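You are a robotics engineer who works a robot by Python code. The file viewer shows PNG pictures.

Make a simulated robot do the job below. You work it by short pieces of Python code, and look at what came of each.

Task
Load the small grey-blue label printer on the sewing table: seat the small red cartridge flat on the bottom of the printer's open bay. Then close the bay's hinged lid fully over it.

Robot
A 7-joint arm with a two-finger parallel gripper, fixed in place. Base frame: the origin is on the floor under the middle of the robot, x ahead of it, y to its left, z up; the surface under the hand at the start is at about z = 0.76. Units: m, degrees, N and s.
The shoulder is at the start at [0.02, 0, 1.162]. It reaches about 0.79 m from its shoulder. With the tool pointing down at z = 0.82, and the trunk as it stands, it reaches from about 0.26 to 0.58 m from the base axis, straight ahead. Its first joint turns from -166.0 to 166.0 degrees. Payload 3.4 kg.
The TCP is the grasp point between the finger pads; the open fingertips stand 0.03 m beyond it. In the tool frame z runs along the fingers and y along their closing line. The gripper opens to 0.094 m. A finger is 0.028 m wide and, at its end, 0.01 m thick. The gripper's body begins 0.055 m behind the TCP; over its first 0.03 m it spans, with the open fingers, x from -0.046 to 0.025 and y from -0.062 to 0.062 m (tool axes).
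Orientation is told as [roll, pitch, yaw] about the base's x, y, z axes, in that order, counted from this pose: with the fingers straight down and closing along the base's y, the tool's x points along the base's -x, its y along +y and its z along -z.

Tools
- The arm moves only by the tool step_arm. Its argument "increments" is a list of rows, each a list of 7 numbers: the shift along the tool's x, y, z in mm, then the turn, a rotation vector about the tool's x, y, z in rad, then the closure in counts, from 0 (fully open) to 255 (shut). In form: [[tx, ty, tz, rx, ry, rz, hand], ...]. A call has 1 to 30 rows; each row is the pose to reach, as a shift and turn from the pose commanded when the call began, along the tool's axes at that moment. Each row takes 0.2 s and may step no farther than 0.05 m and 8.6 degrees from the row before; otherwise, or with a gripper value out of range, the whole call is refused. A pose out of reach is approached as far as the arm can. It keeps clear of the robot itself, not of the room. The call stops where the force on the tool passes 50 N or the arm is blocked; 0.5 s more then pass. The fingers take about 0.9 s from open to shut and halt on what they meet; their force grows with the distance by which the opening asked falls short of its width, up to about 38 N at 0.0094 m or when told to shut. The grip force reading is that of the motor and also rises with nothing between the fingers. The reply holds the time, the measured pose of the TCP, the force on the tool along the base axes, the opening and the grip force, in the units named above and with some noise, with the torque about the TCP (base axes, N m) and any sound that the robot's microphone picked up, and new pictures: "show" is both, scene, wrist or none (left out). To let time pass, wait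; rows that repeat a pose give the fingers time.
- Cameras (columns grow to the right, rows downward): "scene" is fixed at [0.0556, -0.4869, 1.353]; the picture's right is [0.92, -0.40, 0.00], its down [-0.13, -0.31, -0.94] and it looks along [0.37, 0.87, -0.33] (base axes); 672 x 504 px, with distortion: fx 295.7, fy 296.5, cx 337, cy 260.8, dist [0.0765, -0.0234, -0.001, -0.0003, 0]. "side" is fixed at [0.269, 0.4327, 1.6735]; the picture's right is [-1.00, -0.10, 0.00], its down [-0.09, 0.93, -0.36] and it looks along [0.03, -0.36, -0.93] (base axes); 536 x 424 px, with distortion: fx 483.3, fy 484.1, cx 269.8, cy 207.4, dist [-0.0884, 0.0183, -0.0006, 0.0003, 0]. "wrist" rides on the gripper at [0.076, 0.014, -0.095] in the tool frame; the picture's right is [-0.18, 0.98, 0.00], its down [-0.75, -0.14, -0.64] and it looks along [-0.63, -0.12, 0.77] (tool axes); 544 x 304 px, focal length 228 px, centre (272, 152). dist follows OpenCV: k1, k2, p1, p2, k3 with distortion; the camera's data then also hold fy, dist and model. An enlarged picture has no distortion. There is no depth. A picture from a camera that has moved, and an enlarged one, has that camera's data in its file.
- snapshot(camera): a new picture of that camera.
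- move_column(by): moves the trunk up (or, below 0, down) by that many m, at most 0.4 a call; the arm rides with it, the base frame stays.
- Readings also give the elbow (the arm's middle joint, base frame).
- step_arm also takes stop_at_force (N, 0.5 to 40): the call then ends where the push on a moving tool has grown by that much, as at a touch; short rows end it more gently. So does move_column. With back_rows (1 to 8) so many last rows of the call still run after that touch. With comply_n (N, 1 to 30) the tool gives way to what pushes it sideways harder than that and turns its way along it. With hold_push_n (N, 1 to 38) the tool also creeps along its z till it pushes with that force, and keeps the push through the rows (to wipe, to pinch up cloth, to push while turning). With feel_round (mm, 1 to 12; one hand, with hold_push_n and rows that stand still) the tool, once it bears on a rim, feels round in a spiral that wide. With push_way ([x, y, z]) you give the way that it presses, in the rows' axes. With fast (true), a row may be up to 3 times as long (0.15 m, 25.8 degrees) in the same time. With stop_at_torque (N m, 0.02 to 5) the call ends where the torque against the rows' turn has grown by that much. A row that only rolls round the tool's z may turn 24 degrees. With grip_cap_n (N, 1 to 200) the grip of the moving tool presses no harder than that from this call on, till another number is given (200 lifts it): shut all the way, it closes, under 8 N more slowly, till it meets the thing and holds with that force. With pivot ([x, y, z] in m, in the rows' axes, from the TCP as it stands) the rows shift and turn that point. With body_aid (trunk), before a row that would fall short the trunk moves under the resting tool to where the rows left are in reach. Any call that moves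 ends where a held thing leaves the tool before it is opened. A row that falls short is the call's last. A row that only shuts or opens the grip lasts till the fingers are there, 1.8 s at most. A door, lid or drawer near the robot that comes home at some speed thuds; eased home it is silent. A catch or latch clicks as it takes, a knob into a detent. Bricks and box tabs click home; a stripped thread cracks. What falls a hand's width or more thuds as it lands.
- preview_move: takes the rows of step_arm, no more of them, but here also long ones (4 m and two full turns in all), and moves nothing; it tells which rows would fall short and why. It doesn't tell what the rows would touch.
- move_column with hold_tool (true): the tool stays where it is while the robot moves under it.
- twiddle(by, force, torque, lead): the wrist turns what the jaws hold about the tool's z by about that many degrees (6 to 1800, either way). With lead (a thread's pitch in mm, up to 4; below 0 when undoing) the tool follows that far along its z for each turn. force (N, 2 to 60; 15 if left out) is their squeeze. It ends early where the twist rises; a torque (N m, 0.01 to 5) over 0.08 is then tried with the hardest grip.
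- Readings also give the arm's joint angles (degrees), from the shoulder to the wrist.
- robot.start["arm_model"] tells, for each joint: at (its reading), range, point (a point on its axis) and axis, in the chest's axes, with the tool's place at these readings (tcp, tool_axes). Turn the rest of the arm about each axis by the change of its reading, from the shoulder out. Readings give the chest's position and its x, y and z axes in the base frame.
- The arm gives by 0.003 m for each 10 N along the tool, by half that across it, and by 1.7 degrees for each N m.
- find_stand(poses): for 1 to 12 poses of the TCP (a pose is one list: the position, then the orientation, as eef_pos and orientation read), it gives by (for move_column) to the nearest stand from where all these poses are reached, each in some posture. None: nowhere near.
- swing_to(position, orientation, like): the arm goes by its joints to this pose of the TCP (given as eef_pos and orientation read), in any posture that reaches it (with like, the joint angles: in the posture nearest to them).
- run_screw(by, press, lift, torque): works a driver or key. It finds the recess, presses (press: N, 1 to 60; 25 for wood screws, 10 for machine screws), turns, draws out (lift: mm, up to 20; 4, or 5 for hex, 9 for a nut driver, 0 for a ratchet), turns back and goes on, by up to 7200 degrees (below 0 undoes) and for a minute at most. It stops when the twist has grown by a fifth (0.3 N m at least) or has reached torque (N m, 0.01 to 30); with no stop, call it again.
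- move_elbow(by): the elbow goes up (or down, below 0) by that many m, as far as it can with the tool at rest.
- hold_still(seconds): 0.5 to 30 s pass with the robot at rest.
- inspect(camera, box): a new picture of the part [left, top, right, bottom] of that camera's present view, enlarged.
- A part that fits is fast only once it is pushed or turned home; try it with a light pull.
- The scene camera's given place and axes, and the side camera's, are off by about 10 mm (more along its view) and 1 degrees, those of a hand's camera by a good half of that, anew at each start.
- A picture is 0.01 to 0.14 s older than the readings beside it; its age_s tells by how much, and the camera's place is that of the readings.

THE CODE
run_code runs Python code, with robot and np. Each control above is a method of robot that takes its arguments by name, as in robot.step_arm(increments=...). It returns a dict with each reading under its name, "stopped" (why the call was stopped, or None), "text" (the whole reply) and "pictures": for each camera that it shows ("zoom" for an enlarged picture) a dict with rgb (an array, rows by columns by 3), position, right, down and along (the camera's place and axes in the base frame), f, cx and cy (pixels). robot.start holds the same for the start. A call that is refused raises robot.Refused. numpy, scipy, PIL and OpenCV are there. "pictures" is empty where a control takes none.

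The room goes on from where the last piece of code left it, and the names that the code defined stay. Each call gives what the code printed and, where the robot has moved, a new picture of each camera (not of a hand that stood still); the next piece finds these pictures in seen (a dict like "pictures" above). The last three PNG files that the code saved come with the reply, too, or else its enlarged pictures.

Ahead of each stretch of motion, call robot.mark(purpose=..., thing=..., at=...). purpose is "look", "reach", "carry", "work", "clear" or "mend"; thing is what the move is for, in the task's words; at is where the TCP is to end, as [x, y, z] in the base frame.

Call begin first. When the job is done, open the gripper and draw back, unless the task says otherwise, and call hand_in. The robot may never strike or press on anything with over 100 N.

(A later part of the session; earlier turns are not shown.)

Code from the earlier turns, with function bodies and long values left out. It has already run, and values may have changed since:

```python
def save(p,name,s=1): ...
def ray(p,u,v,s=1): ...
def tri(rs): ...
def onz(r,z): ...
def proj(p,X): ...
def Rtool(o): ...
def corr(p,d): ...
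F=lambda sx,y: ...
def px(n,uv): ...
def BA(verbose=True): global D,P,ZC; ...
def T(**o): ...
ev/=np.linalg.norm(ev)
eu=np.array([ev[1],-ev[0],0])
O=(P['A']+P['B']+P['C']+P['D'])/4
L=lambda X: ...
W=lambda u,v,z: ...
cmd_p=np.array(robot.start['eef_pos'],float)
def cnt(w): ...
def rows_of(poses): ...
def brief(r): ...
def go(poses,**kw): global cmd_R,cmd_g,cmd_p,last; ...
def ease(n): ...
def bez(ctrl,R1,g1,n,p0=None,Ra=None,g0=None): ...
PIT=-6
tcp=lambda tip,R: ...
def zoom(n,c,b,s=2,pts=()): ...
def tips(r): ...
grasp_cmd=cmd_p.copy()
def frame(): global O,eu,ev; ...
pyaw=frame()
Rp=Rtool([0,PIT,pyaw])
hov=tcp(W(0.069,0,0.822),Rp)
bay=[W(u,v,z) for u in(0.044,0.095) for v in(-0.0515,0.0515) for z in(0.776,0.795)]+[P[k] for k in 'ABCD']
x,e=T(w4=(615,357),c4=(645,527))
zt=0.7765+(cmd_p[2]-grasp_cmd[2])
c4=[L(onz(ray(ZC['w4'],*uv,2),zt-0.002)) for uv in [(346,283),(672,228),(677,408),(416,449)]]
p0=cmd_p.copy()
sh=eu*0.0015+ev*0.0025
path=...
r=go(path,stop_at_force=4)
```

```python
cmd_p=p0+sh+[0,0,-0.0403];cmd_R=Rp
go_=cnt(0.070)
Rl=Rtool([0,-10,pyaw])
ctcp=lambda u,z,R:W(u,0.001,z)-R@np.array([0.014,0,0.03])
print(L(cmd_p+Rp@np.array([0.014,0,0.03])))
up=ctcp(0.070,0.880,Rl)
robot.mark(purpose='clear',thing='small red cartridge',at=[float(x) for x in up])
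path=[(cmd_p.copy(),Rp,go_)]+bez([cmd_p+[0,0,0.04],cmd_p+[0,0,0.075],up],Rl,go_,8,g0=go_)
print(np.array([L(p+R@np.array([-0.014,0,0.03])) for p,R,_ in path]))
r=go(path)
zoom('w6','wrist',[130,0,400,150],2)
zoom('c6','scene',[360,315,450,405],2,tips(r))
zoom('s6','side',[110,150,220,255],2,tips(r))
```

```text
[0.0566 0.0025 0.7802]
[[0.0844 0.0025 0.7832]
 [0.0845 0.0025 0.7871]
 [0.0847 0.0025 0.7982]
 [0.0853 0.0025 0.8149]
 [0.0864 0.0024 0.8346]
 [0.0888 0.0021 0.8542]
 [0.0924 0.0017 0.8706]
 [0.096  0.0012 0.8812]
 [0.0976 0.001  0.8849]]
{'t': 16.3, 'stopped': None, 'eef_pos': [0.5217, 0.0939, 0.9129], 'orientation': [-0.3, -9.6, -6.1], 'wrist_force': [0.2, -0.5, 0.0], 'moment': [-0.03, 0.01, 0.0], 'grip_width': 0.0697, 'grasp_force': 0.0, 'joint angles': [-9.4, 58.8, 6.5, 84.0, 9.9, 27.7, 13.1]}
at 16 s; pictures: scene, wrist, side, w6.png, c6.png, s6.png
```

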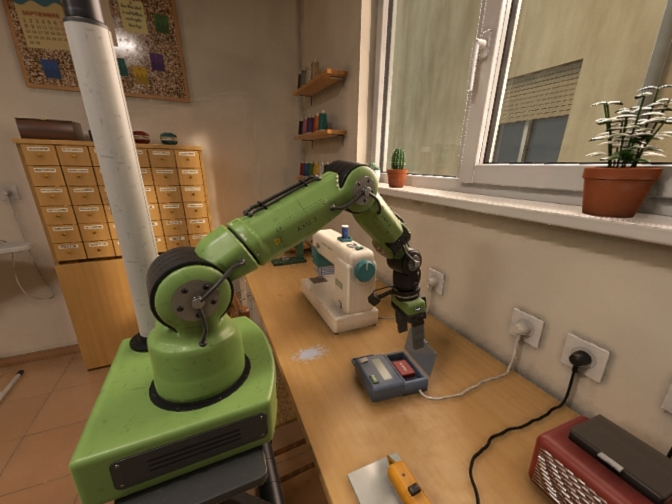

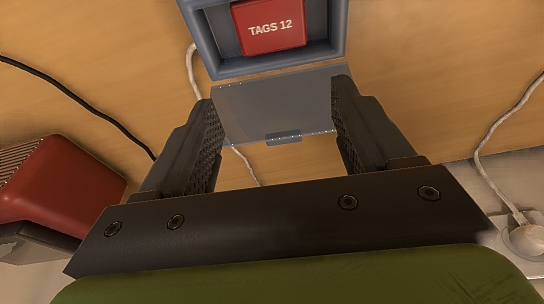

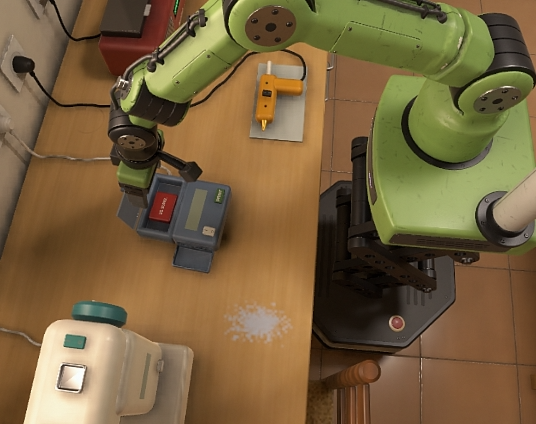

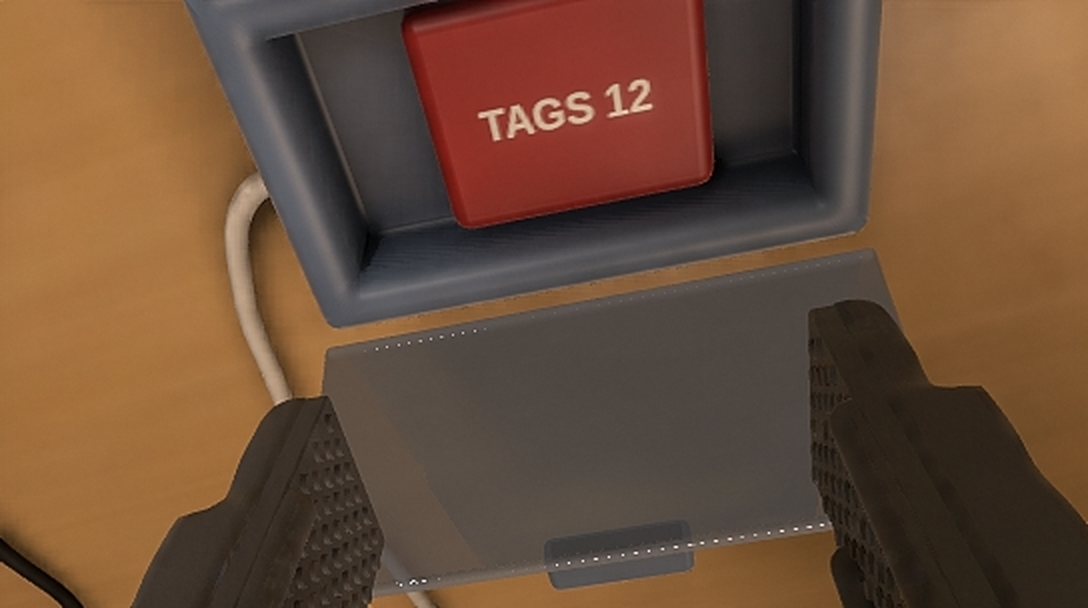

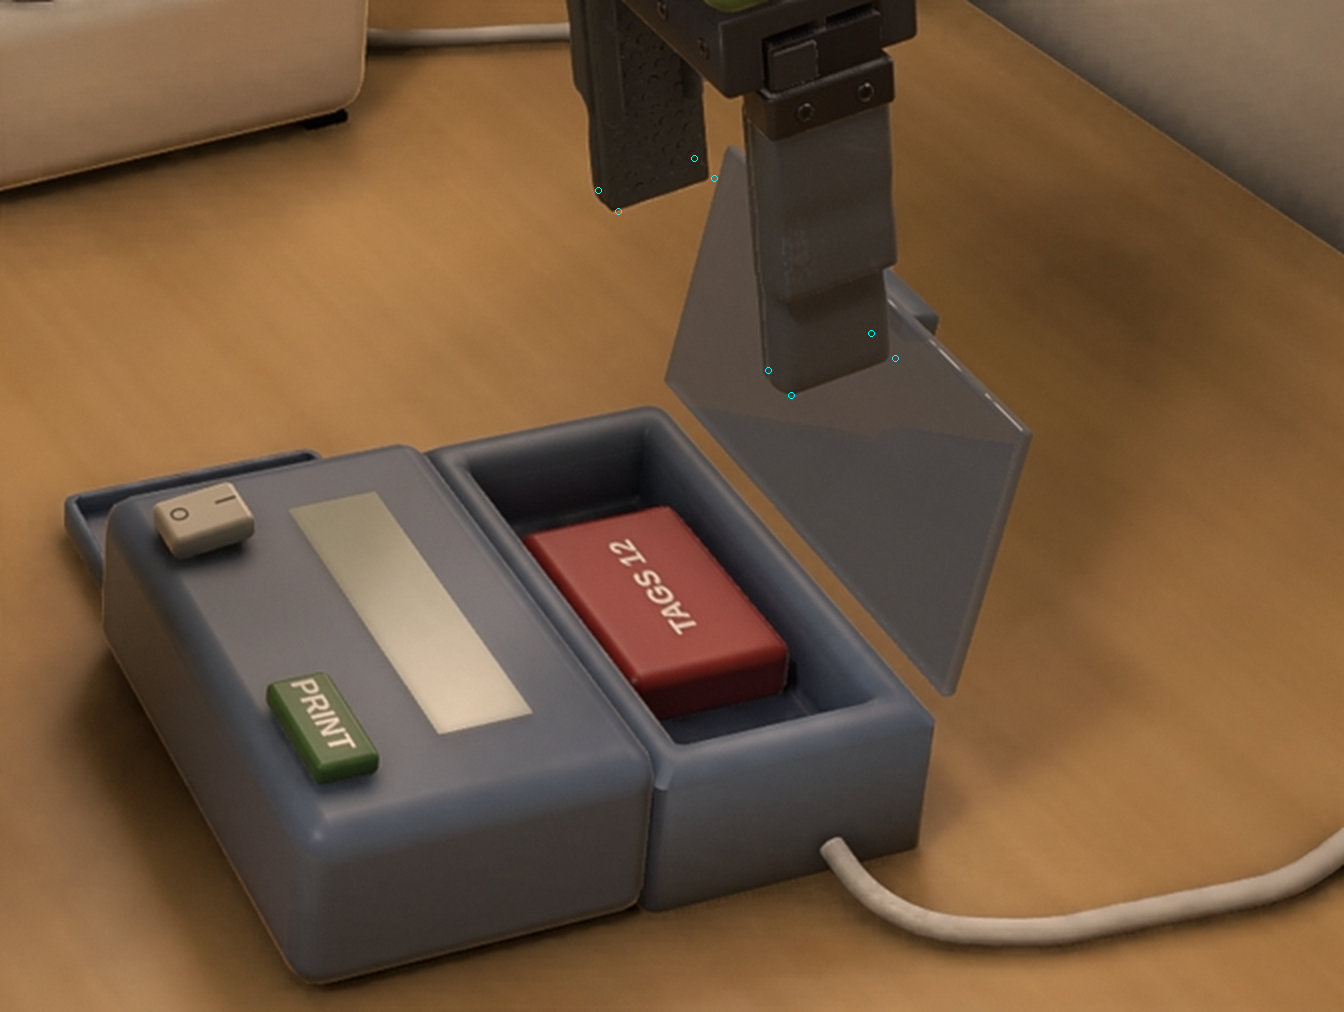

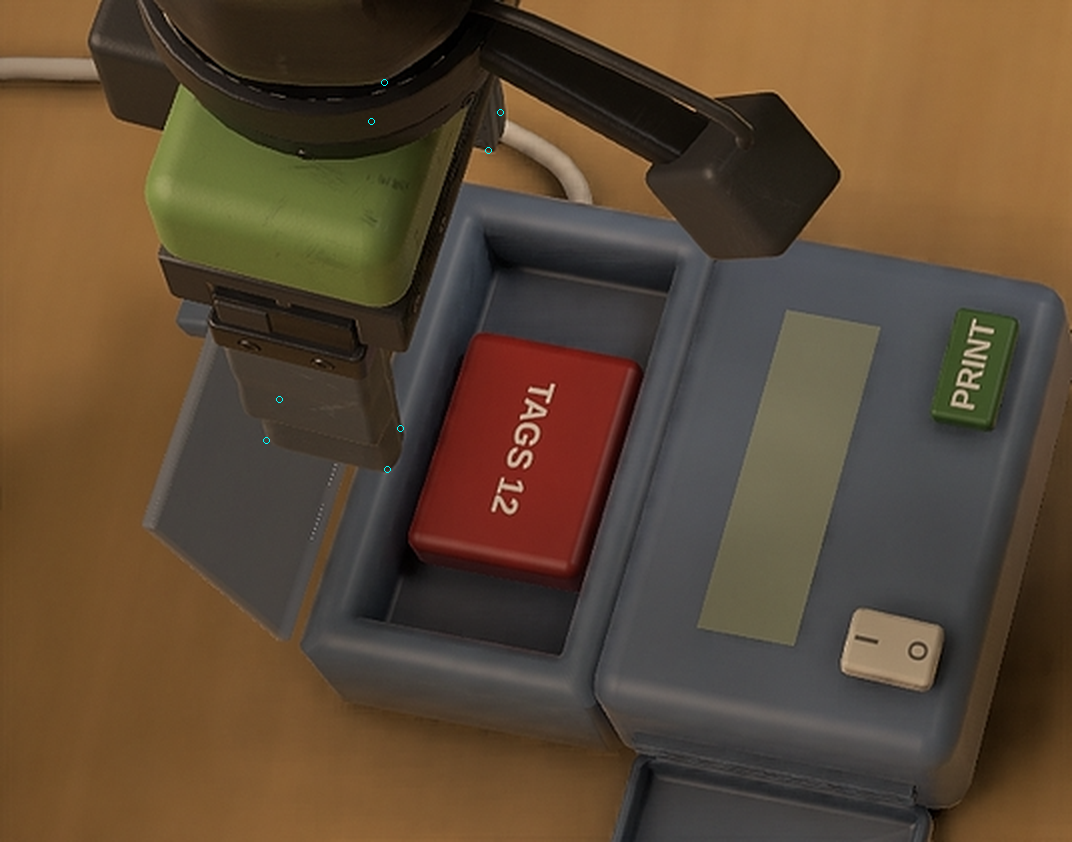

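```python
for nm,o in dict(T=dict(s6=(551,394),c6=(674,634),w6=(492,111)),two=dict(s6=(492,510),c6=(628,540),w6=(653,108))).items():
    x,e=T(**o);print(nm,L(x),e)
for k in('Lt-','Lt+','Lb-','Lb+'):print(k,L(P[k]))
end=ctcp(0.131,0.859,Rl)
robot.mark(purpose='reach',thing="bay's hinged lid",at=[float(x) for x in end])
path=bez([ctcp(0.105,0.888,Rl),ctcp(0.140,0.897,Rl),end],Rl,go_,8)
print(np.array([L(p+R@np.array([0.014,0,0.03])) for p,R,_ in path]))
pv=robot.preview_move(increments=rows_of(path))['text'];print(pv)
if 'every row' in pv:
    r=go(path)
    zoom('w7','wrist',[100,0,460,200],2)
    zoom('c7','scene',[370,305,460,395],2,tips(r))
    zoom('s7','side',[90,140,200,245],2,tips(r))
```

```text
T [ 0.0669 -0.014   0.7917] [0.1, 0.9, 1.0]
two [0.0723 0.019  0.7934] [0.3, 0.6, 0.9]
Lt- [ 0.1209 -0.0643  0.8728]
Lt+ [0.1208 0.0637 0.8723]
Lb- [ 0.1079 -0.0641  0.8025]
Lb+ [0.1078 0.064  0.8028]
[[0.0731 0.001  0.8807]
 [0.082  0.001  0.8827]
 [0.0954 0.001  0.8854]
 [0.1115 0.001  0.8871]
 [0.1268 0.001  0.8832]
 [0.1324 0.001  0.8712]
 [0.1317 0.001  0.8621]
 [0.131  0.001  0.859 ]]
every row is in reach
{'t': 18.2, 'stopped': None, 'eef_pos': [0.5832, 0.0906, 0.8925], 'orientation': [0.0, -10.1, -6.0], 'wrist_force': [0.5, -0.2, 0.1], 'moment': [-0.02, 0.01, 0.0], 'grip_width': 0.0697, 'grasp_force': 0.0, 'joint angles': [-9.2, 70.8, 4.2, 59.6, 8.8, 39.4, 10.2]}
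at 18 s; pictures: scene, wrist, side, w7.png, c7.png, s7.png
```

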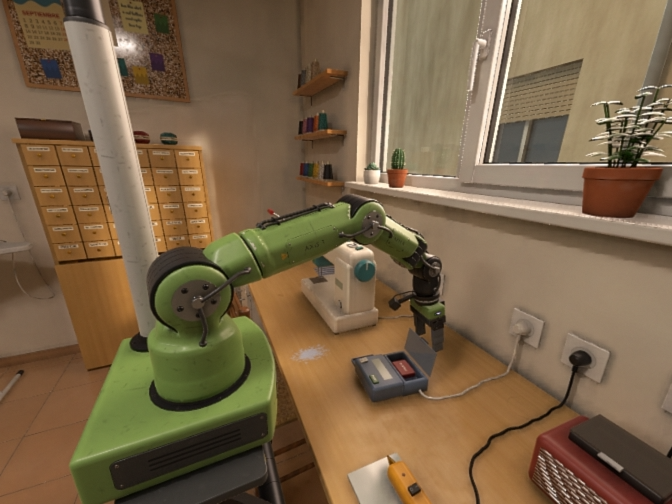

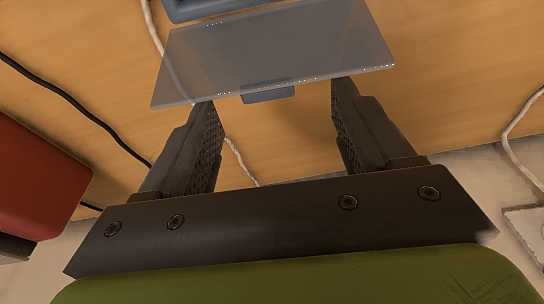

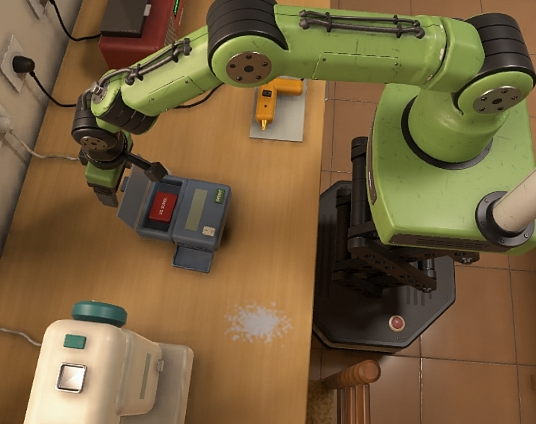

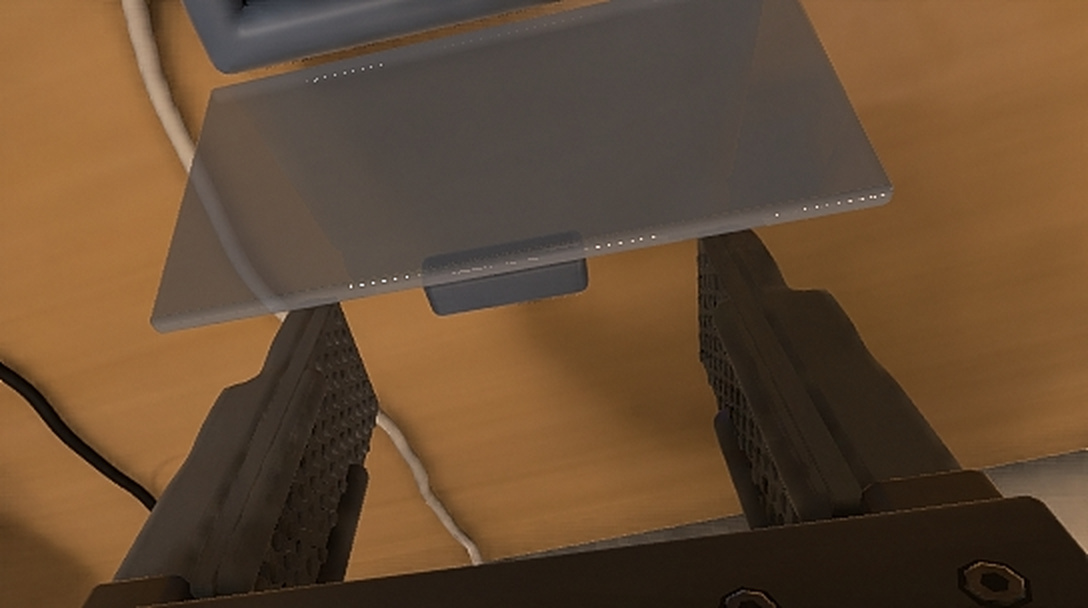

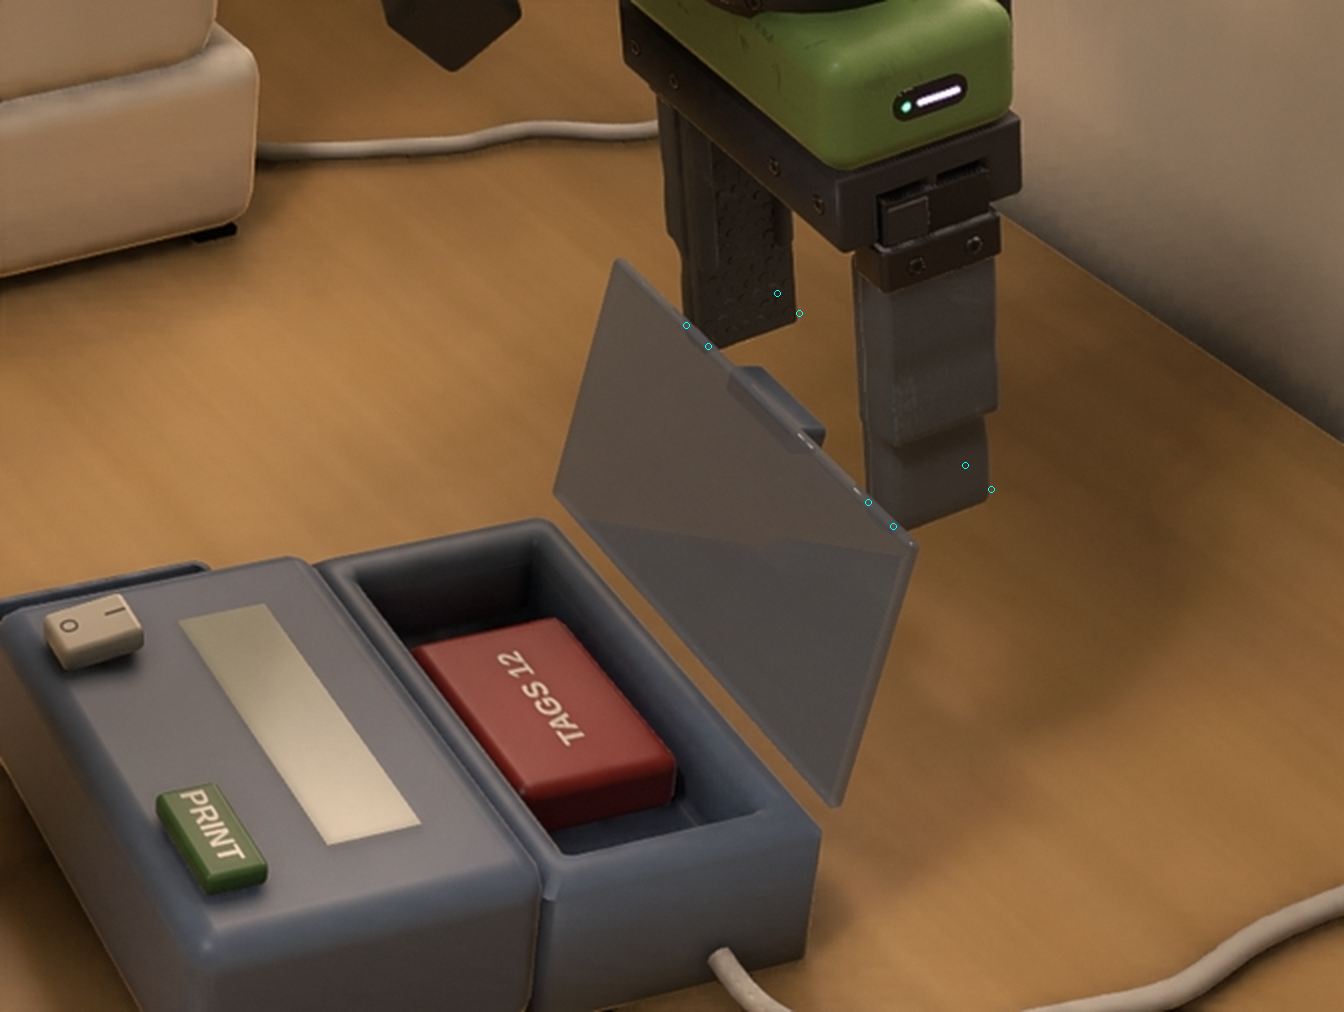

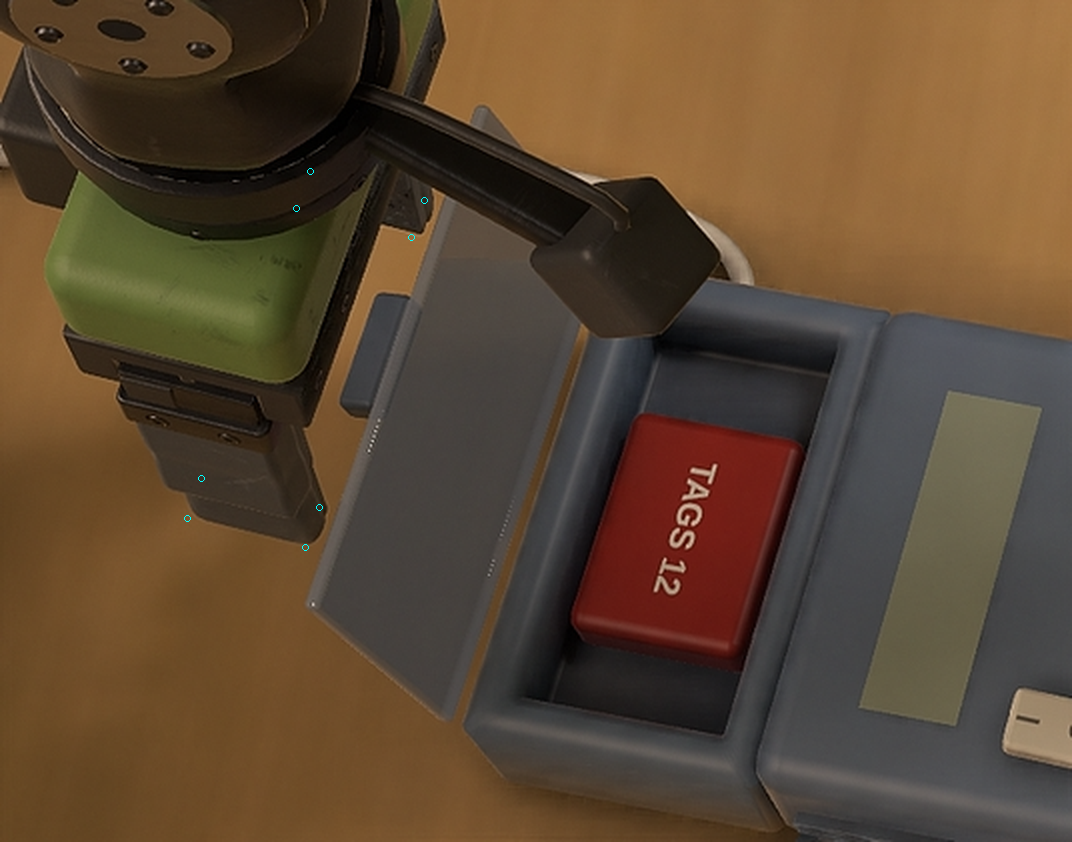

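```python
H=(0.107,0.802);rad=0.058
ths=[106,100]+list(np.arange(95,14,-5))+[11,8,5.5,3.5,2,0.5,-1,-2.5]
path=[(ctcp(0.128,0.859,Rl),Rl,go_)]+[(ctcp(H[0]-rad*np.cos(np.radians(a)),max(H[1]+rad*np.sin(np.radians(a)),0.859 if a>90 else 0),Rl),Rl,go_) for a in ths]
print(len(path))
robot.mark(purpose='work',thing="bay's hinged lid",at=[float(x) for x in ctcp(H[0]-rad,0.804,Rl)])
r=go(path,stop_at_force=7)
print(r['text']);print('corner',L(np.array(r['eef_pos'])+Rl@np.array([0.014,0,0.03])))
zoom('w8','wrist',[100,0,460,200],2)
zoom('c8','scene',[365,335,440,405],2)
zoom('s8','side',[110,150,220,255],2)
```

```text
28
{'t': 24.5, 'stopped': "stopped in row 28: the force on the tool changed by as much as was asked; the commanded pose now lies on the row's line, as far along as the tool got", 'eef_pos': [0.5026, 0.0961, 0.8379], 'orientation': [0.0, -10.1, -6.1], 'wrist_force': [0.8, -0.5, 1.5], 'moment': [0.01, 0.0, -0.02], 'grip_width': 0.0696, 'grasp_force': 0.1, 'joint angles': [-10.0, 67.3, 6.6, 86.3, 9.6, 16.5, 14.6]}
heard: thud
t: 24.5
eef_pos: [0.5026, 0.0961, 0.8379]
orientation: [0.0, -10.1, -6.1]
wrist_force: [0.8, -0.5, 1.5]
moment: [0.01, 0.0, -0.02]
grip_width: 0.0696
grasp_force: 0.1
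joint angles: [-10.0, 67.3, 6.6, 86.3, 9.6, 16.5, 14.6]
elbow: [0.3244, 0.0547, 1.2551]
joints allow a turn about the tool's z of: [200.0, -240.0]
trunk travel left (down, up): [-0.282, 0.103]
chest position: [0.0026, 0.0011, 1.1618]
chest axes: [[1.0, -0.0001, -0.0019], [0.0001, 1.0, -0.001], [0.0019, 0.001, 1.0]]
heard: thud
stopped in row 28: the force on the tool changed by as much as was asked; the commanded pose now lies on the row's line, as far along as the tool got
corner [ 0.0501 -0.0013  0.8059]
at 24 s; pictures: scene, wrist, side, w8.png, c8.png, s8.png
```

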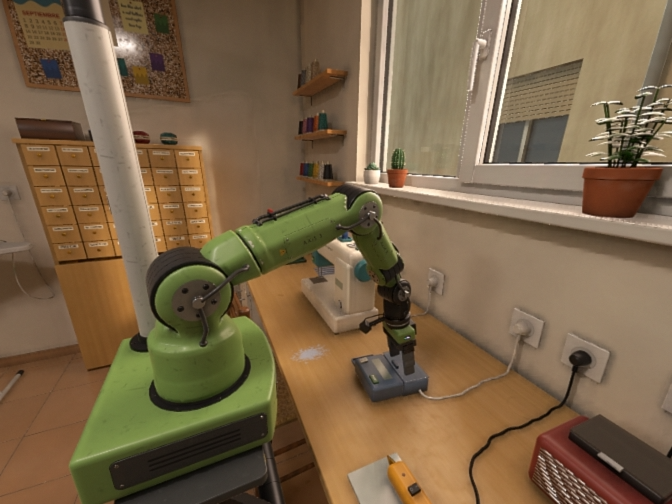

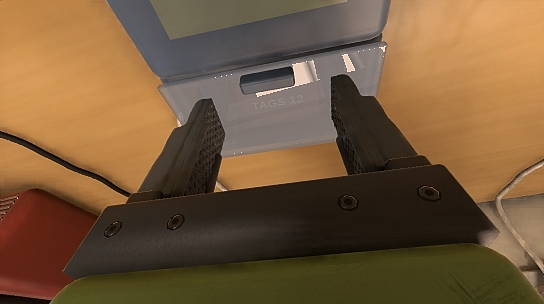

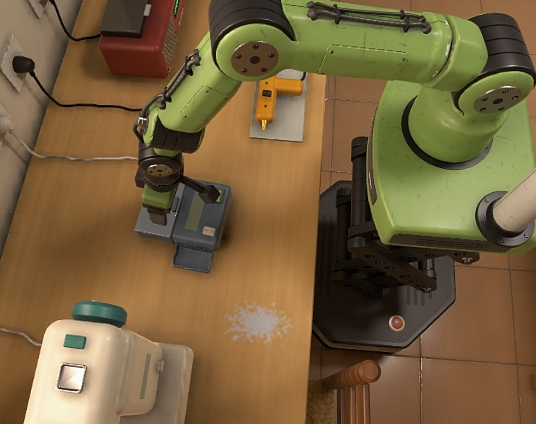

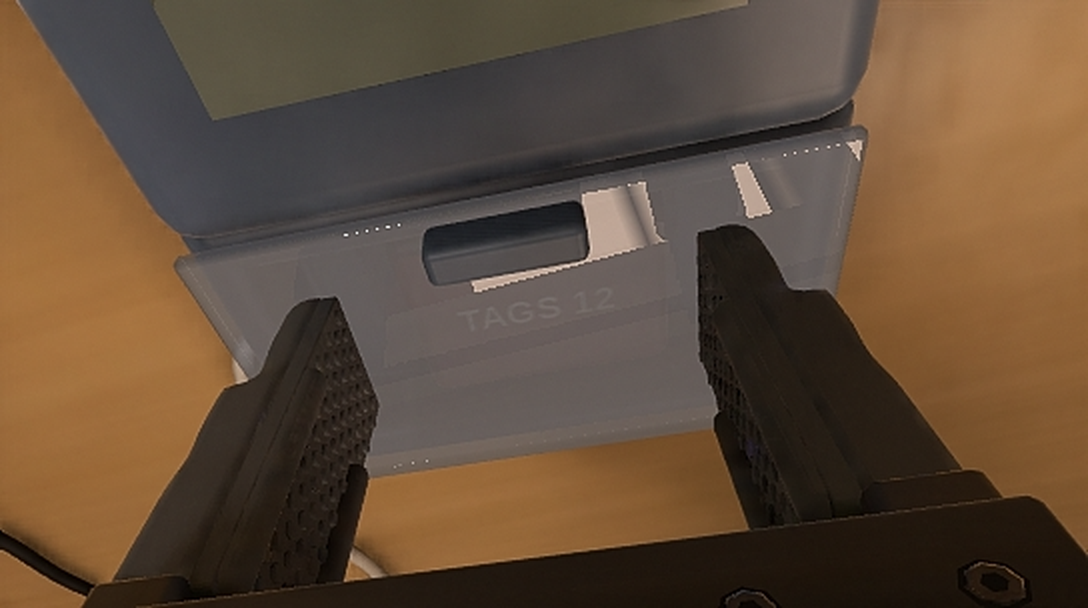

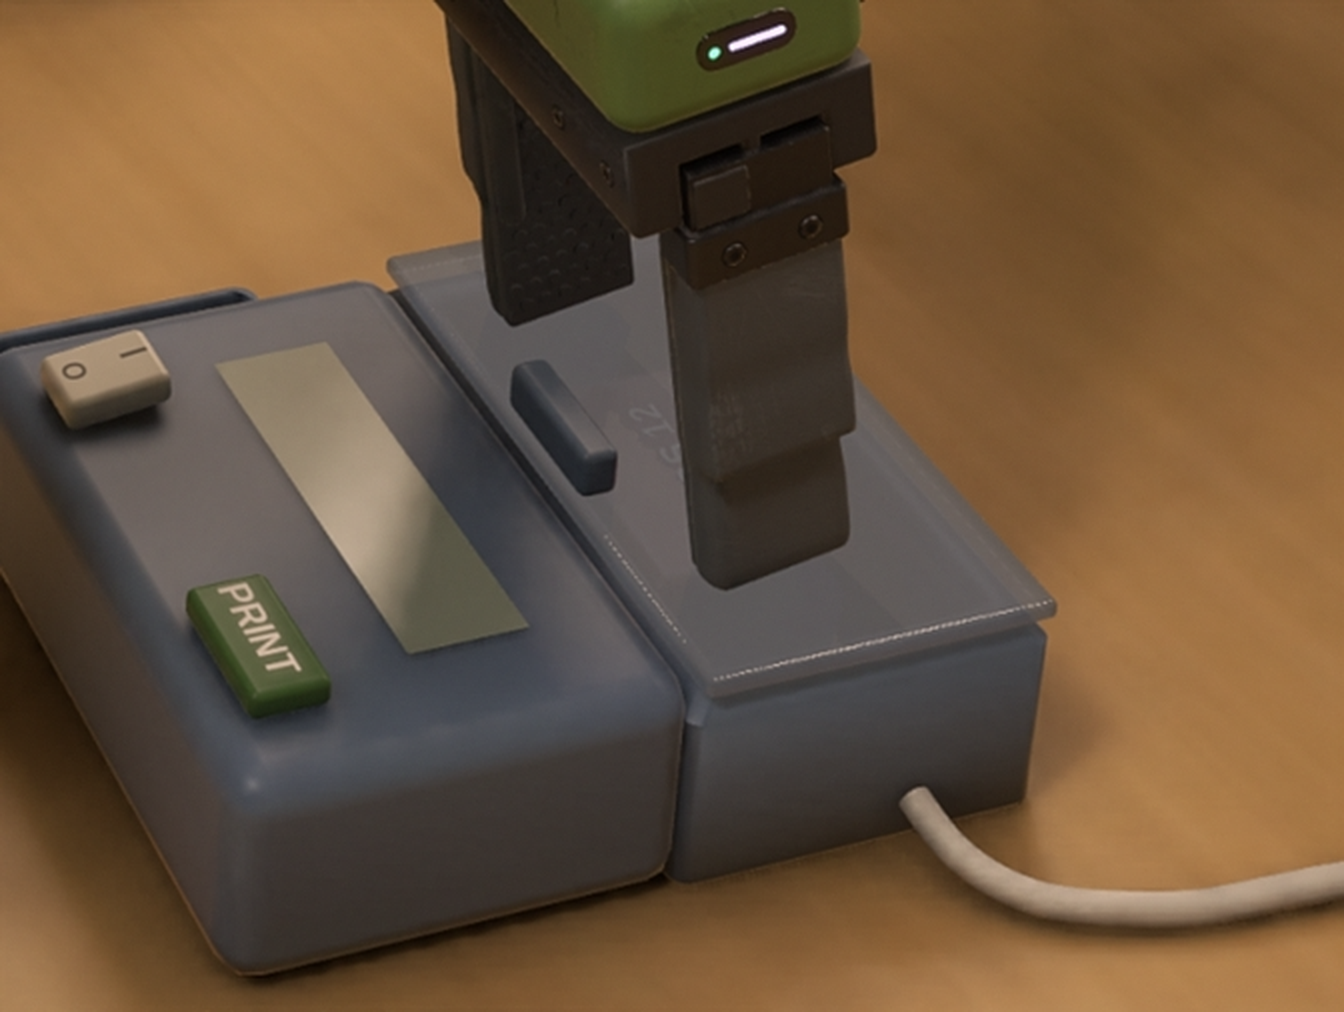

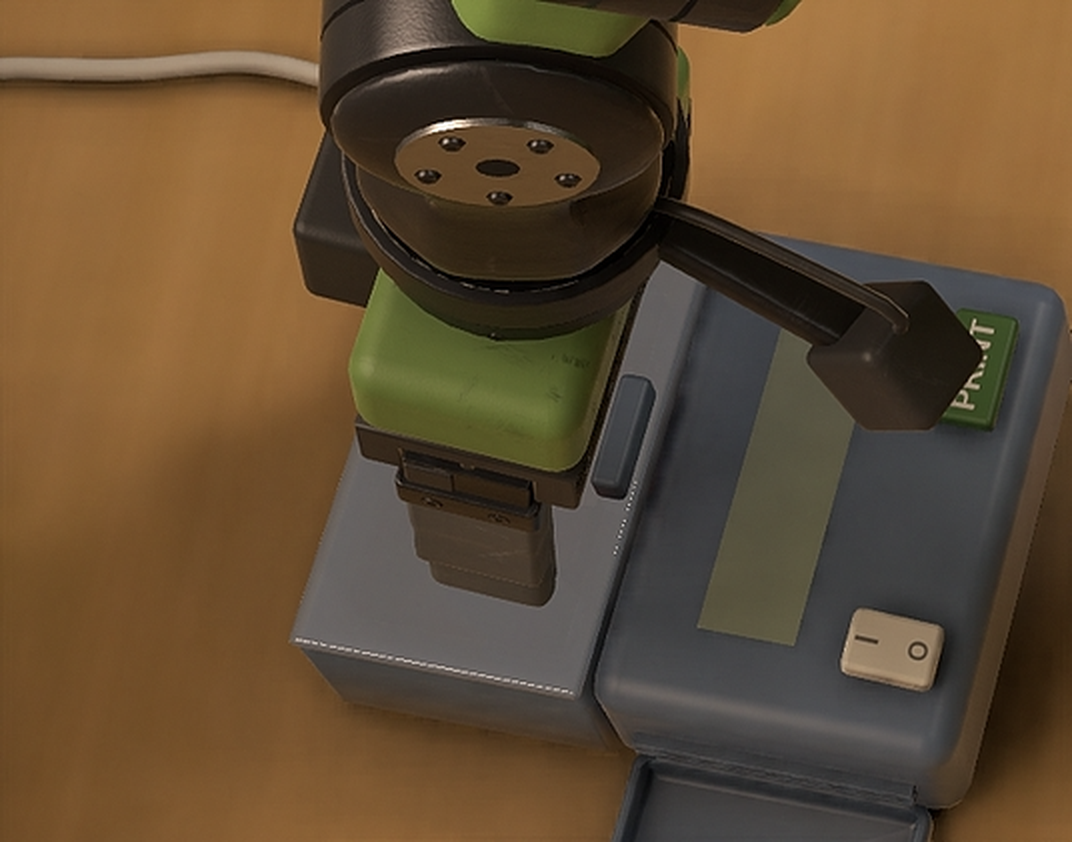

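```python
def onv(r,v):
    o,d=r;return L(o+d*(v-(o-O)@ev)/(d@ev))
a=onv(ray(ZC['c8'],716,698,2),-0.064);b=onv(ray(ZC['c8'],1055,614,2),-0.064)
print(a,b,'lid angle',np.degrees(np.arctan2(a[2]-b[2],b[0]-a[0])))
a=onv(ray(ZC['c8'],680,883,2),-0.064);b=onv(ray(ZC['c8'],1024,799,2),-0.064)
print(a,b,'base angle',np.degrees(np.arctan2(a[2]-b[2],b[0]-a[0])))
a=onv(ray(ZC['s8'],574,693,2),0.064);b=onv(ray(ZC['s8'],296,639,2),0.064)
print(a,b,'lid angle',np.degrees(np.arctan2(a[2]-b[2],b[0]-a[0])))
```

```text
[ 0.0374 -0.064   0.8005] [ 0.1067 -0.064   0.801 ] lid angle -0.4884722925474188
[ 0.0337 -0.064   0.7607] [ 0.105 -0.064  0.76 ] base angle 0.5944020418668834
[0.0363 0.064  0.8052] [0.1047 0.064  0.8056] lid angle -0.3160245771799375
at 24 s; pictures: none, as the robot has not moved
```

```python
cmd_R=Rl
end=cmd_p+[0,0,0.15]-eu*0.06
robot.mark(purpose='clear',thing="bay's hinged lid",at=[float(x) for x in end])
path=bez([cmd_p+[0,0,0.08],end],Rl,0,9)
path=[(p,R,go_ if i<2 else g) for i,(p,R,g) in enumerate(path)]
r=go(path)
zoom('c9','scene',[365,335,440,405],2)
zoom('s9','side',[105,140,245,280],2)
```

```text
{'t': 26.6, 'stopped': None, 'eef_pos': [0.4411, 0.105, 0.9886], 'orientation': [0.1, -10.0, -6.0], 'wrist_force': [0.8, 0.1, 0.6], 'moment': [0.0, 0.05, -0.02], 'grip_width': 0.0942, 'grasp_force': 0.1, 'joint angles': [-10.6, 39.7, 9.5, 107.8, 10.7, 23.1, 18.4]}
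at 27 s; pictures: scene, wrist, side, c9.png, s9.png
```

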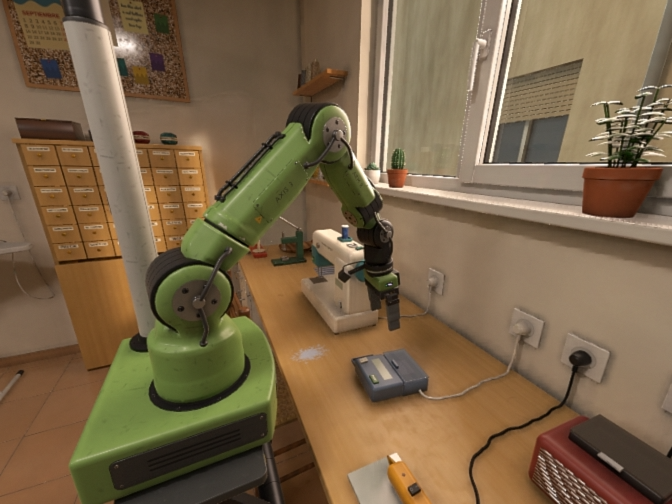

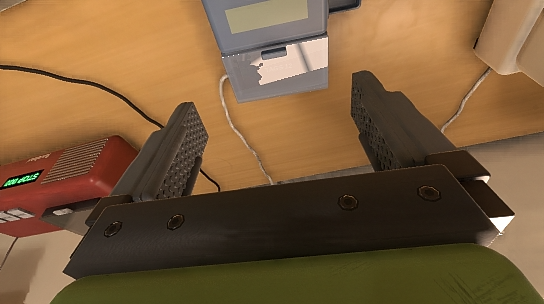

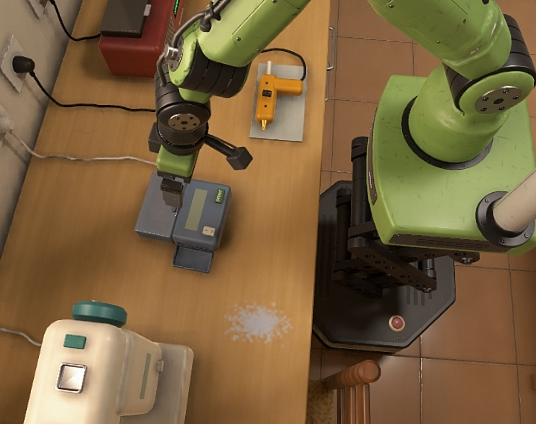

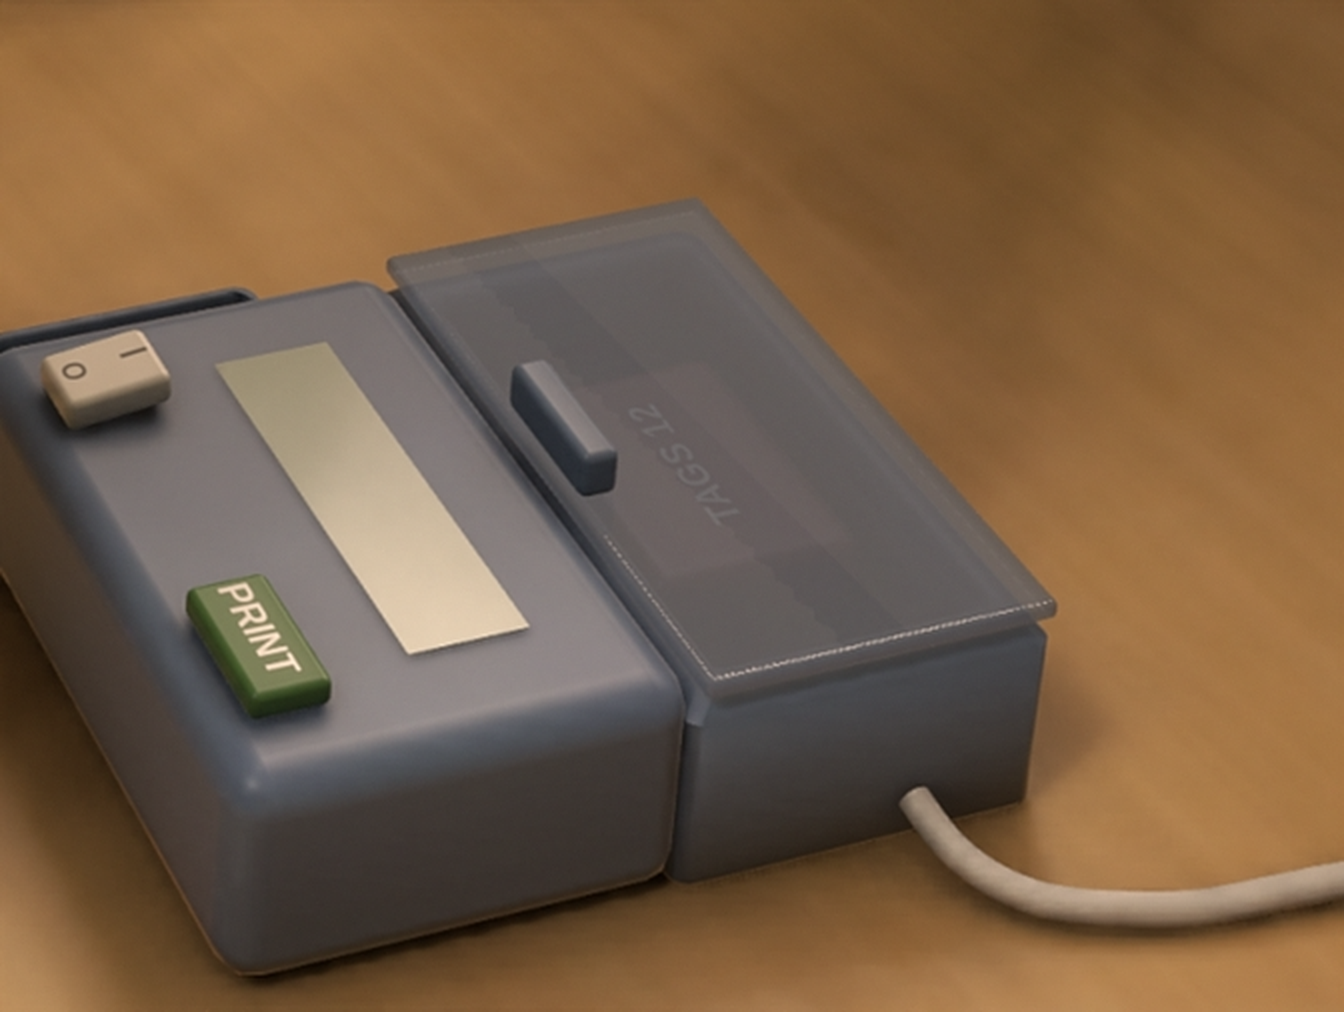

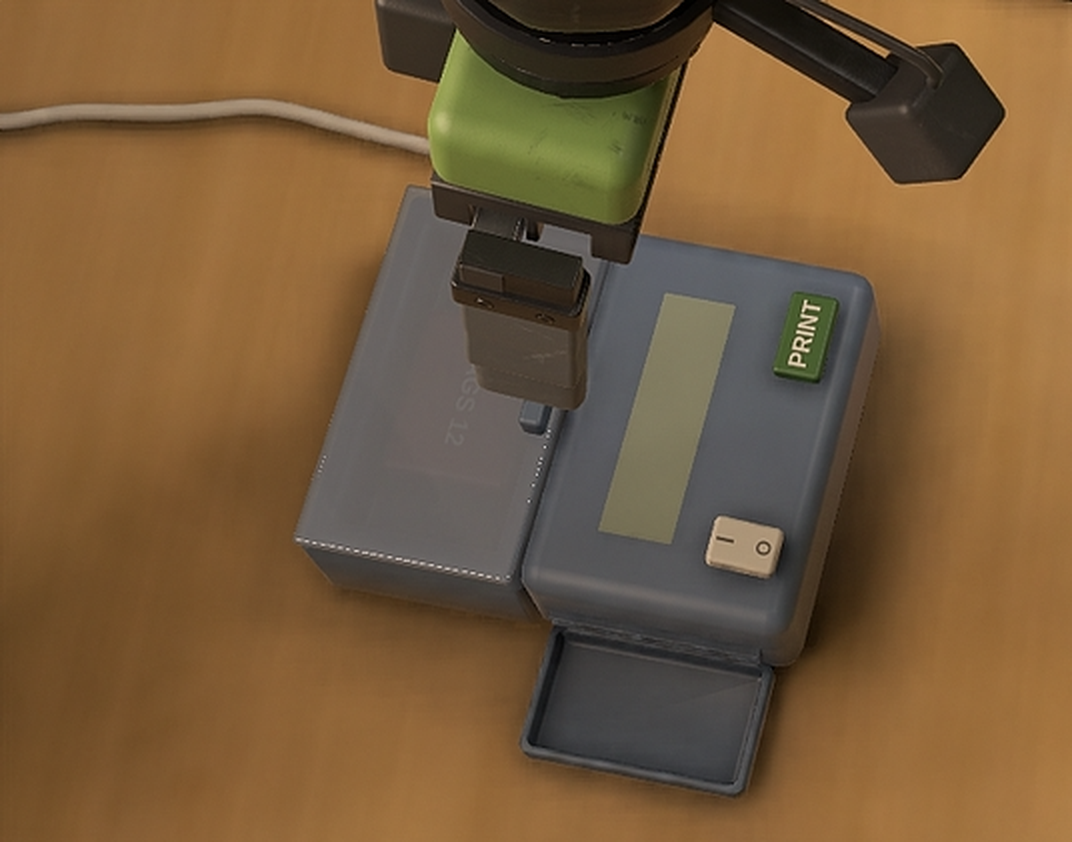

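Request:
hand_in()

```text
Handed in.
```

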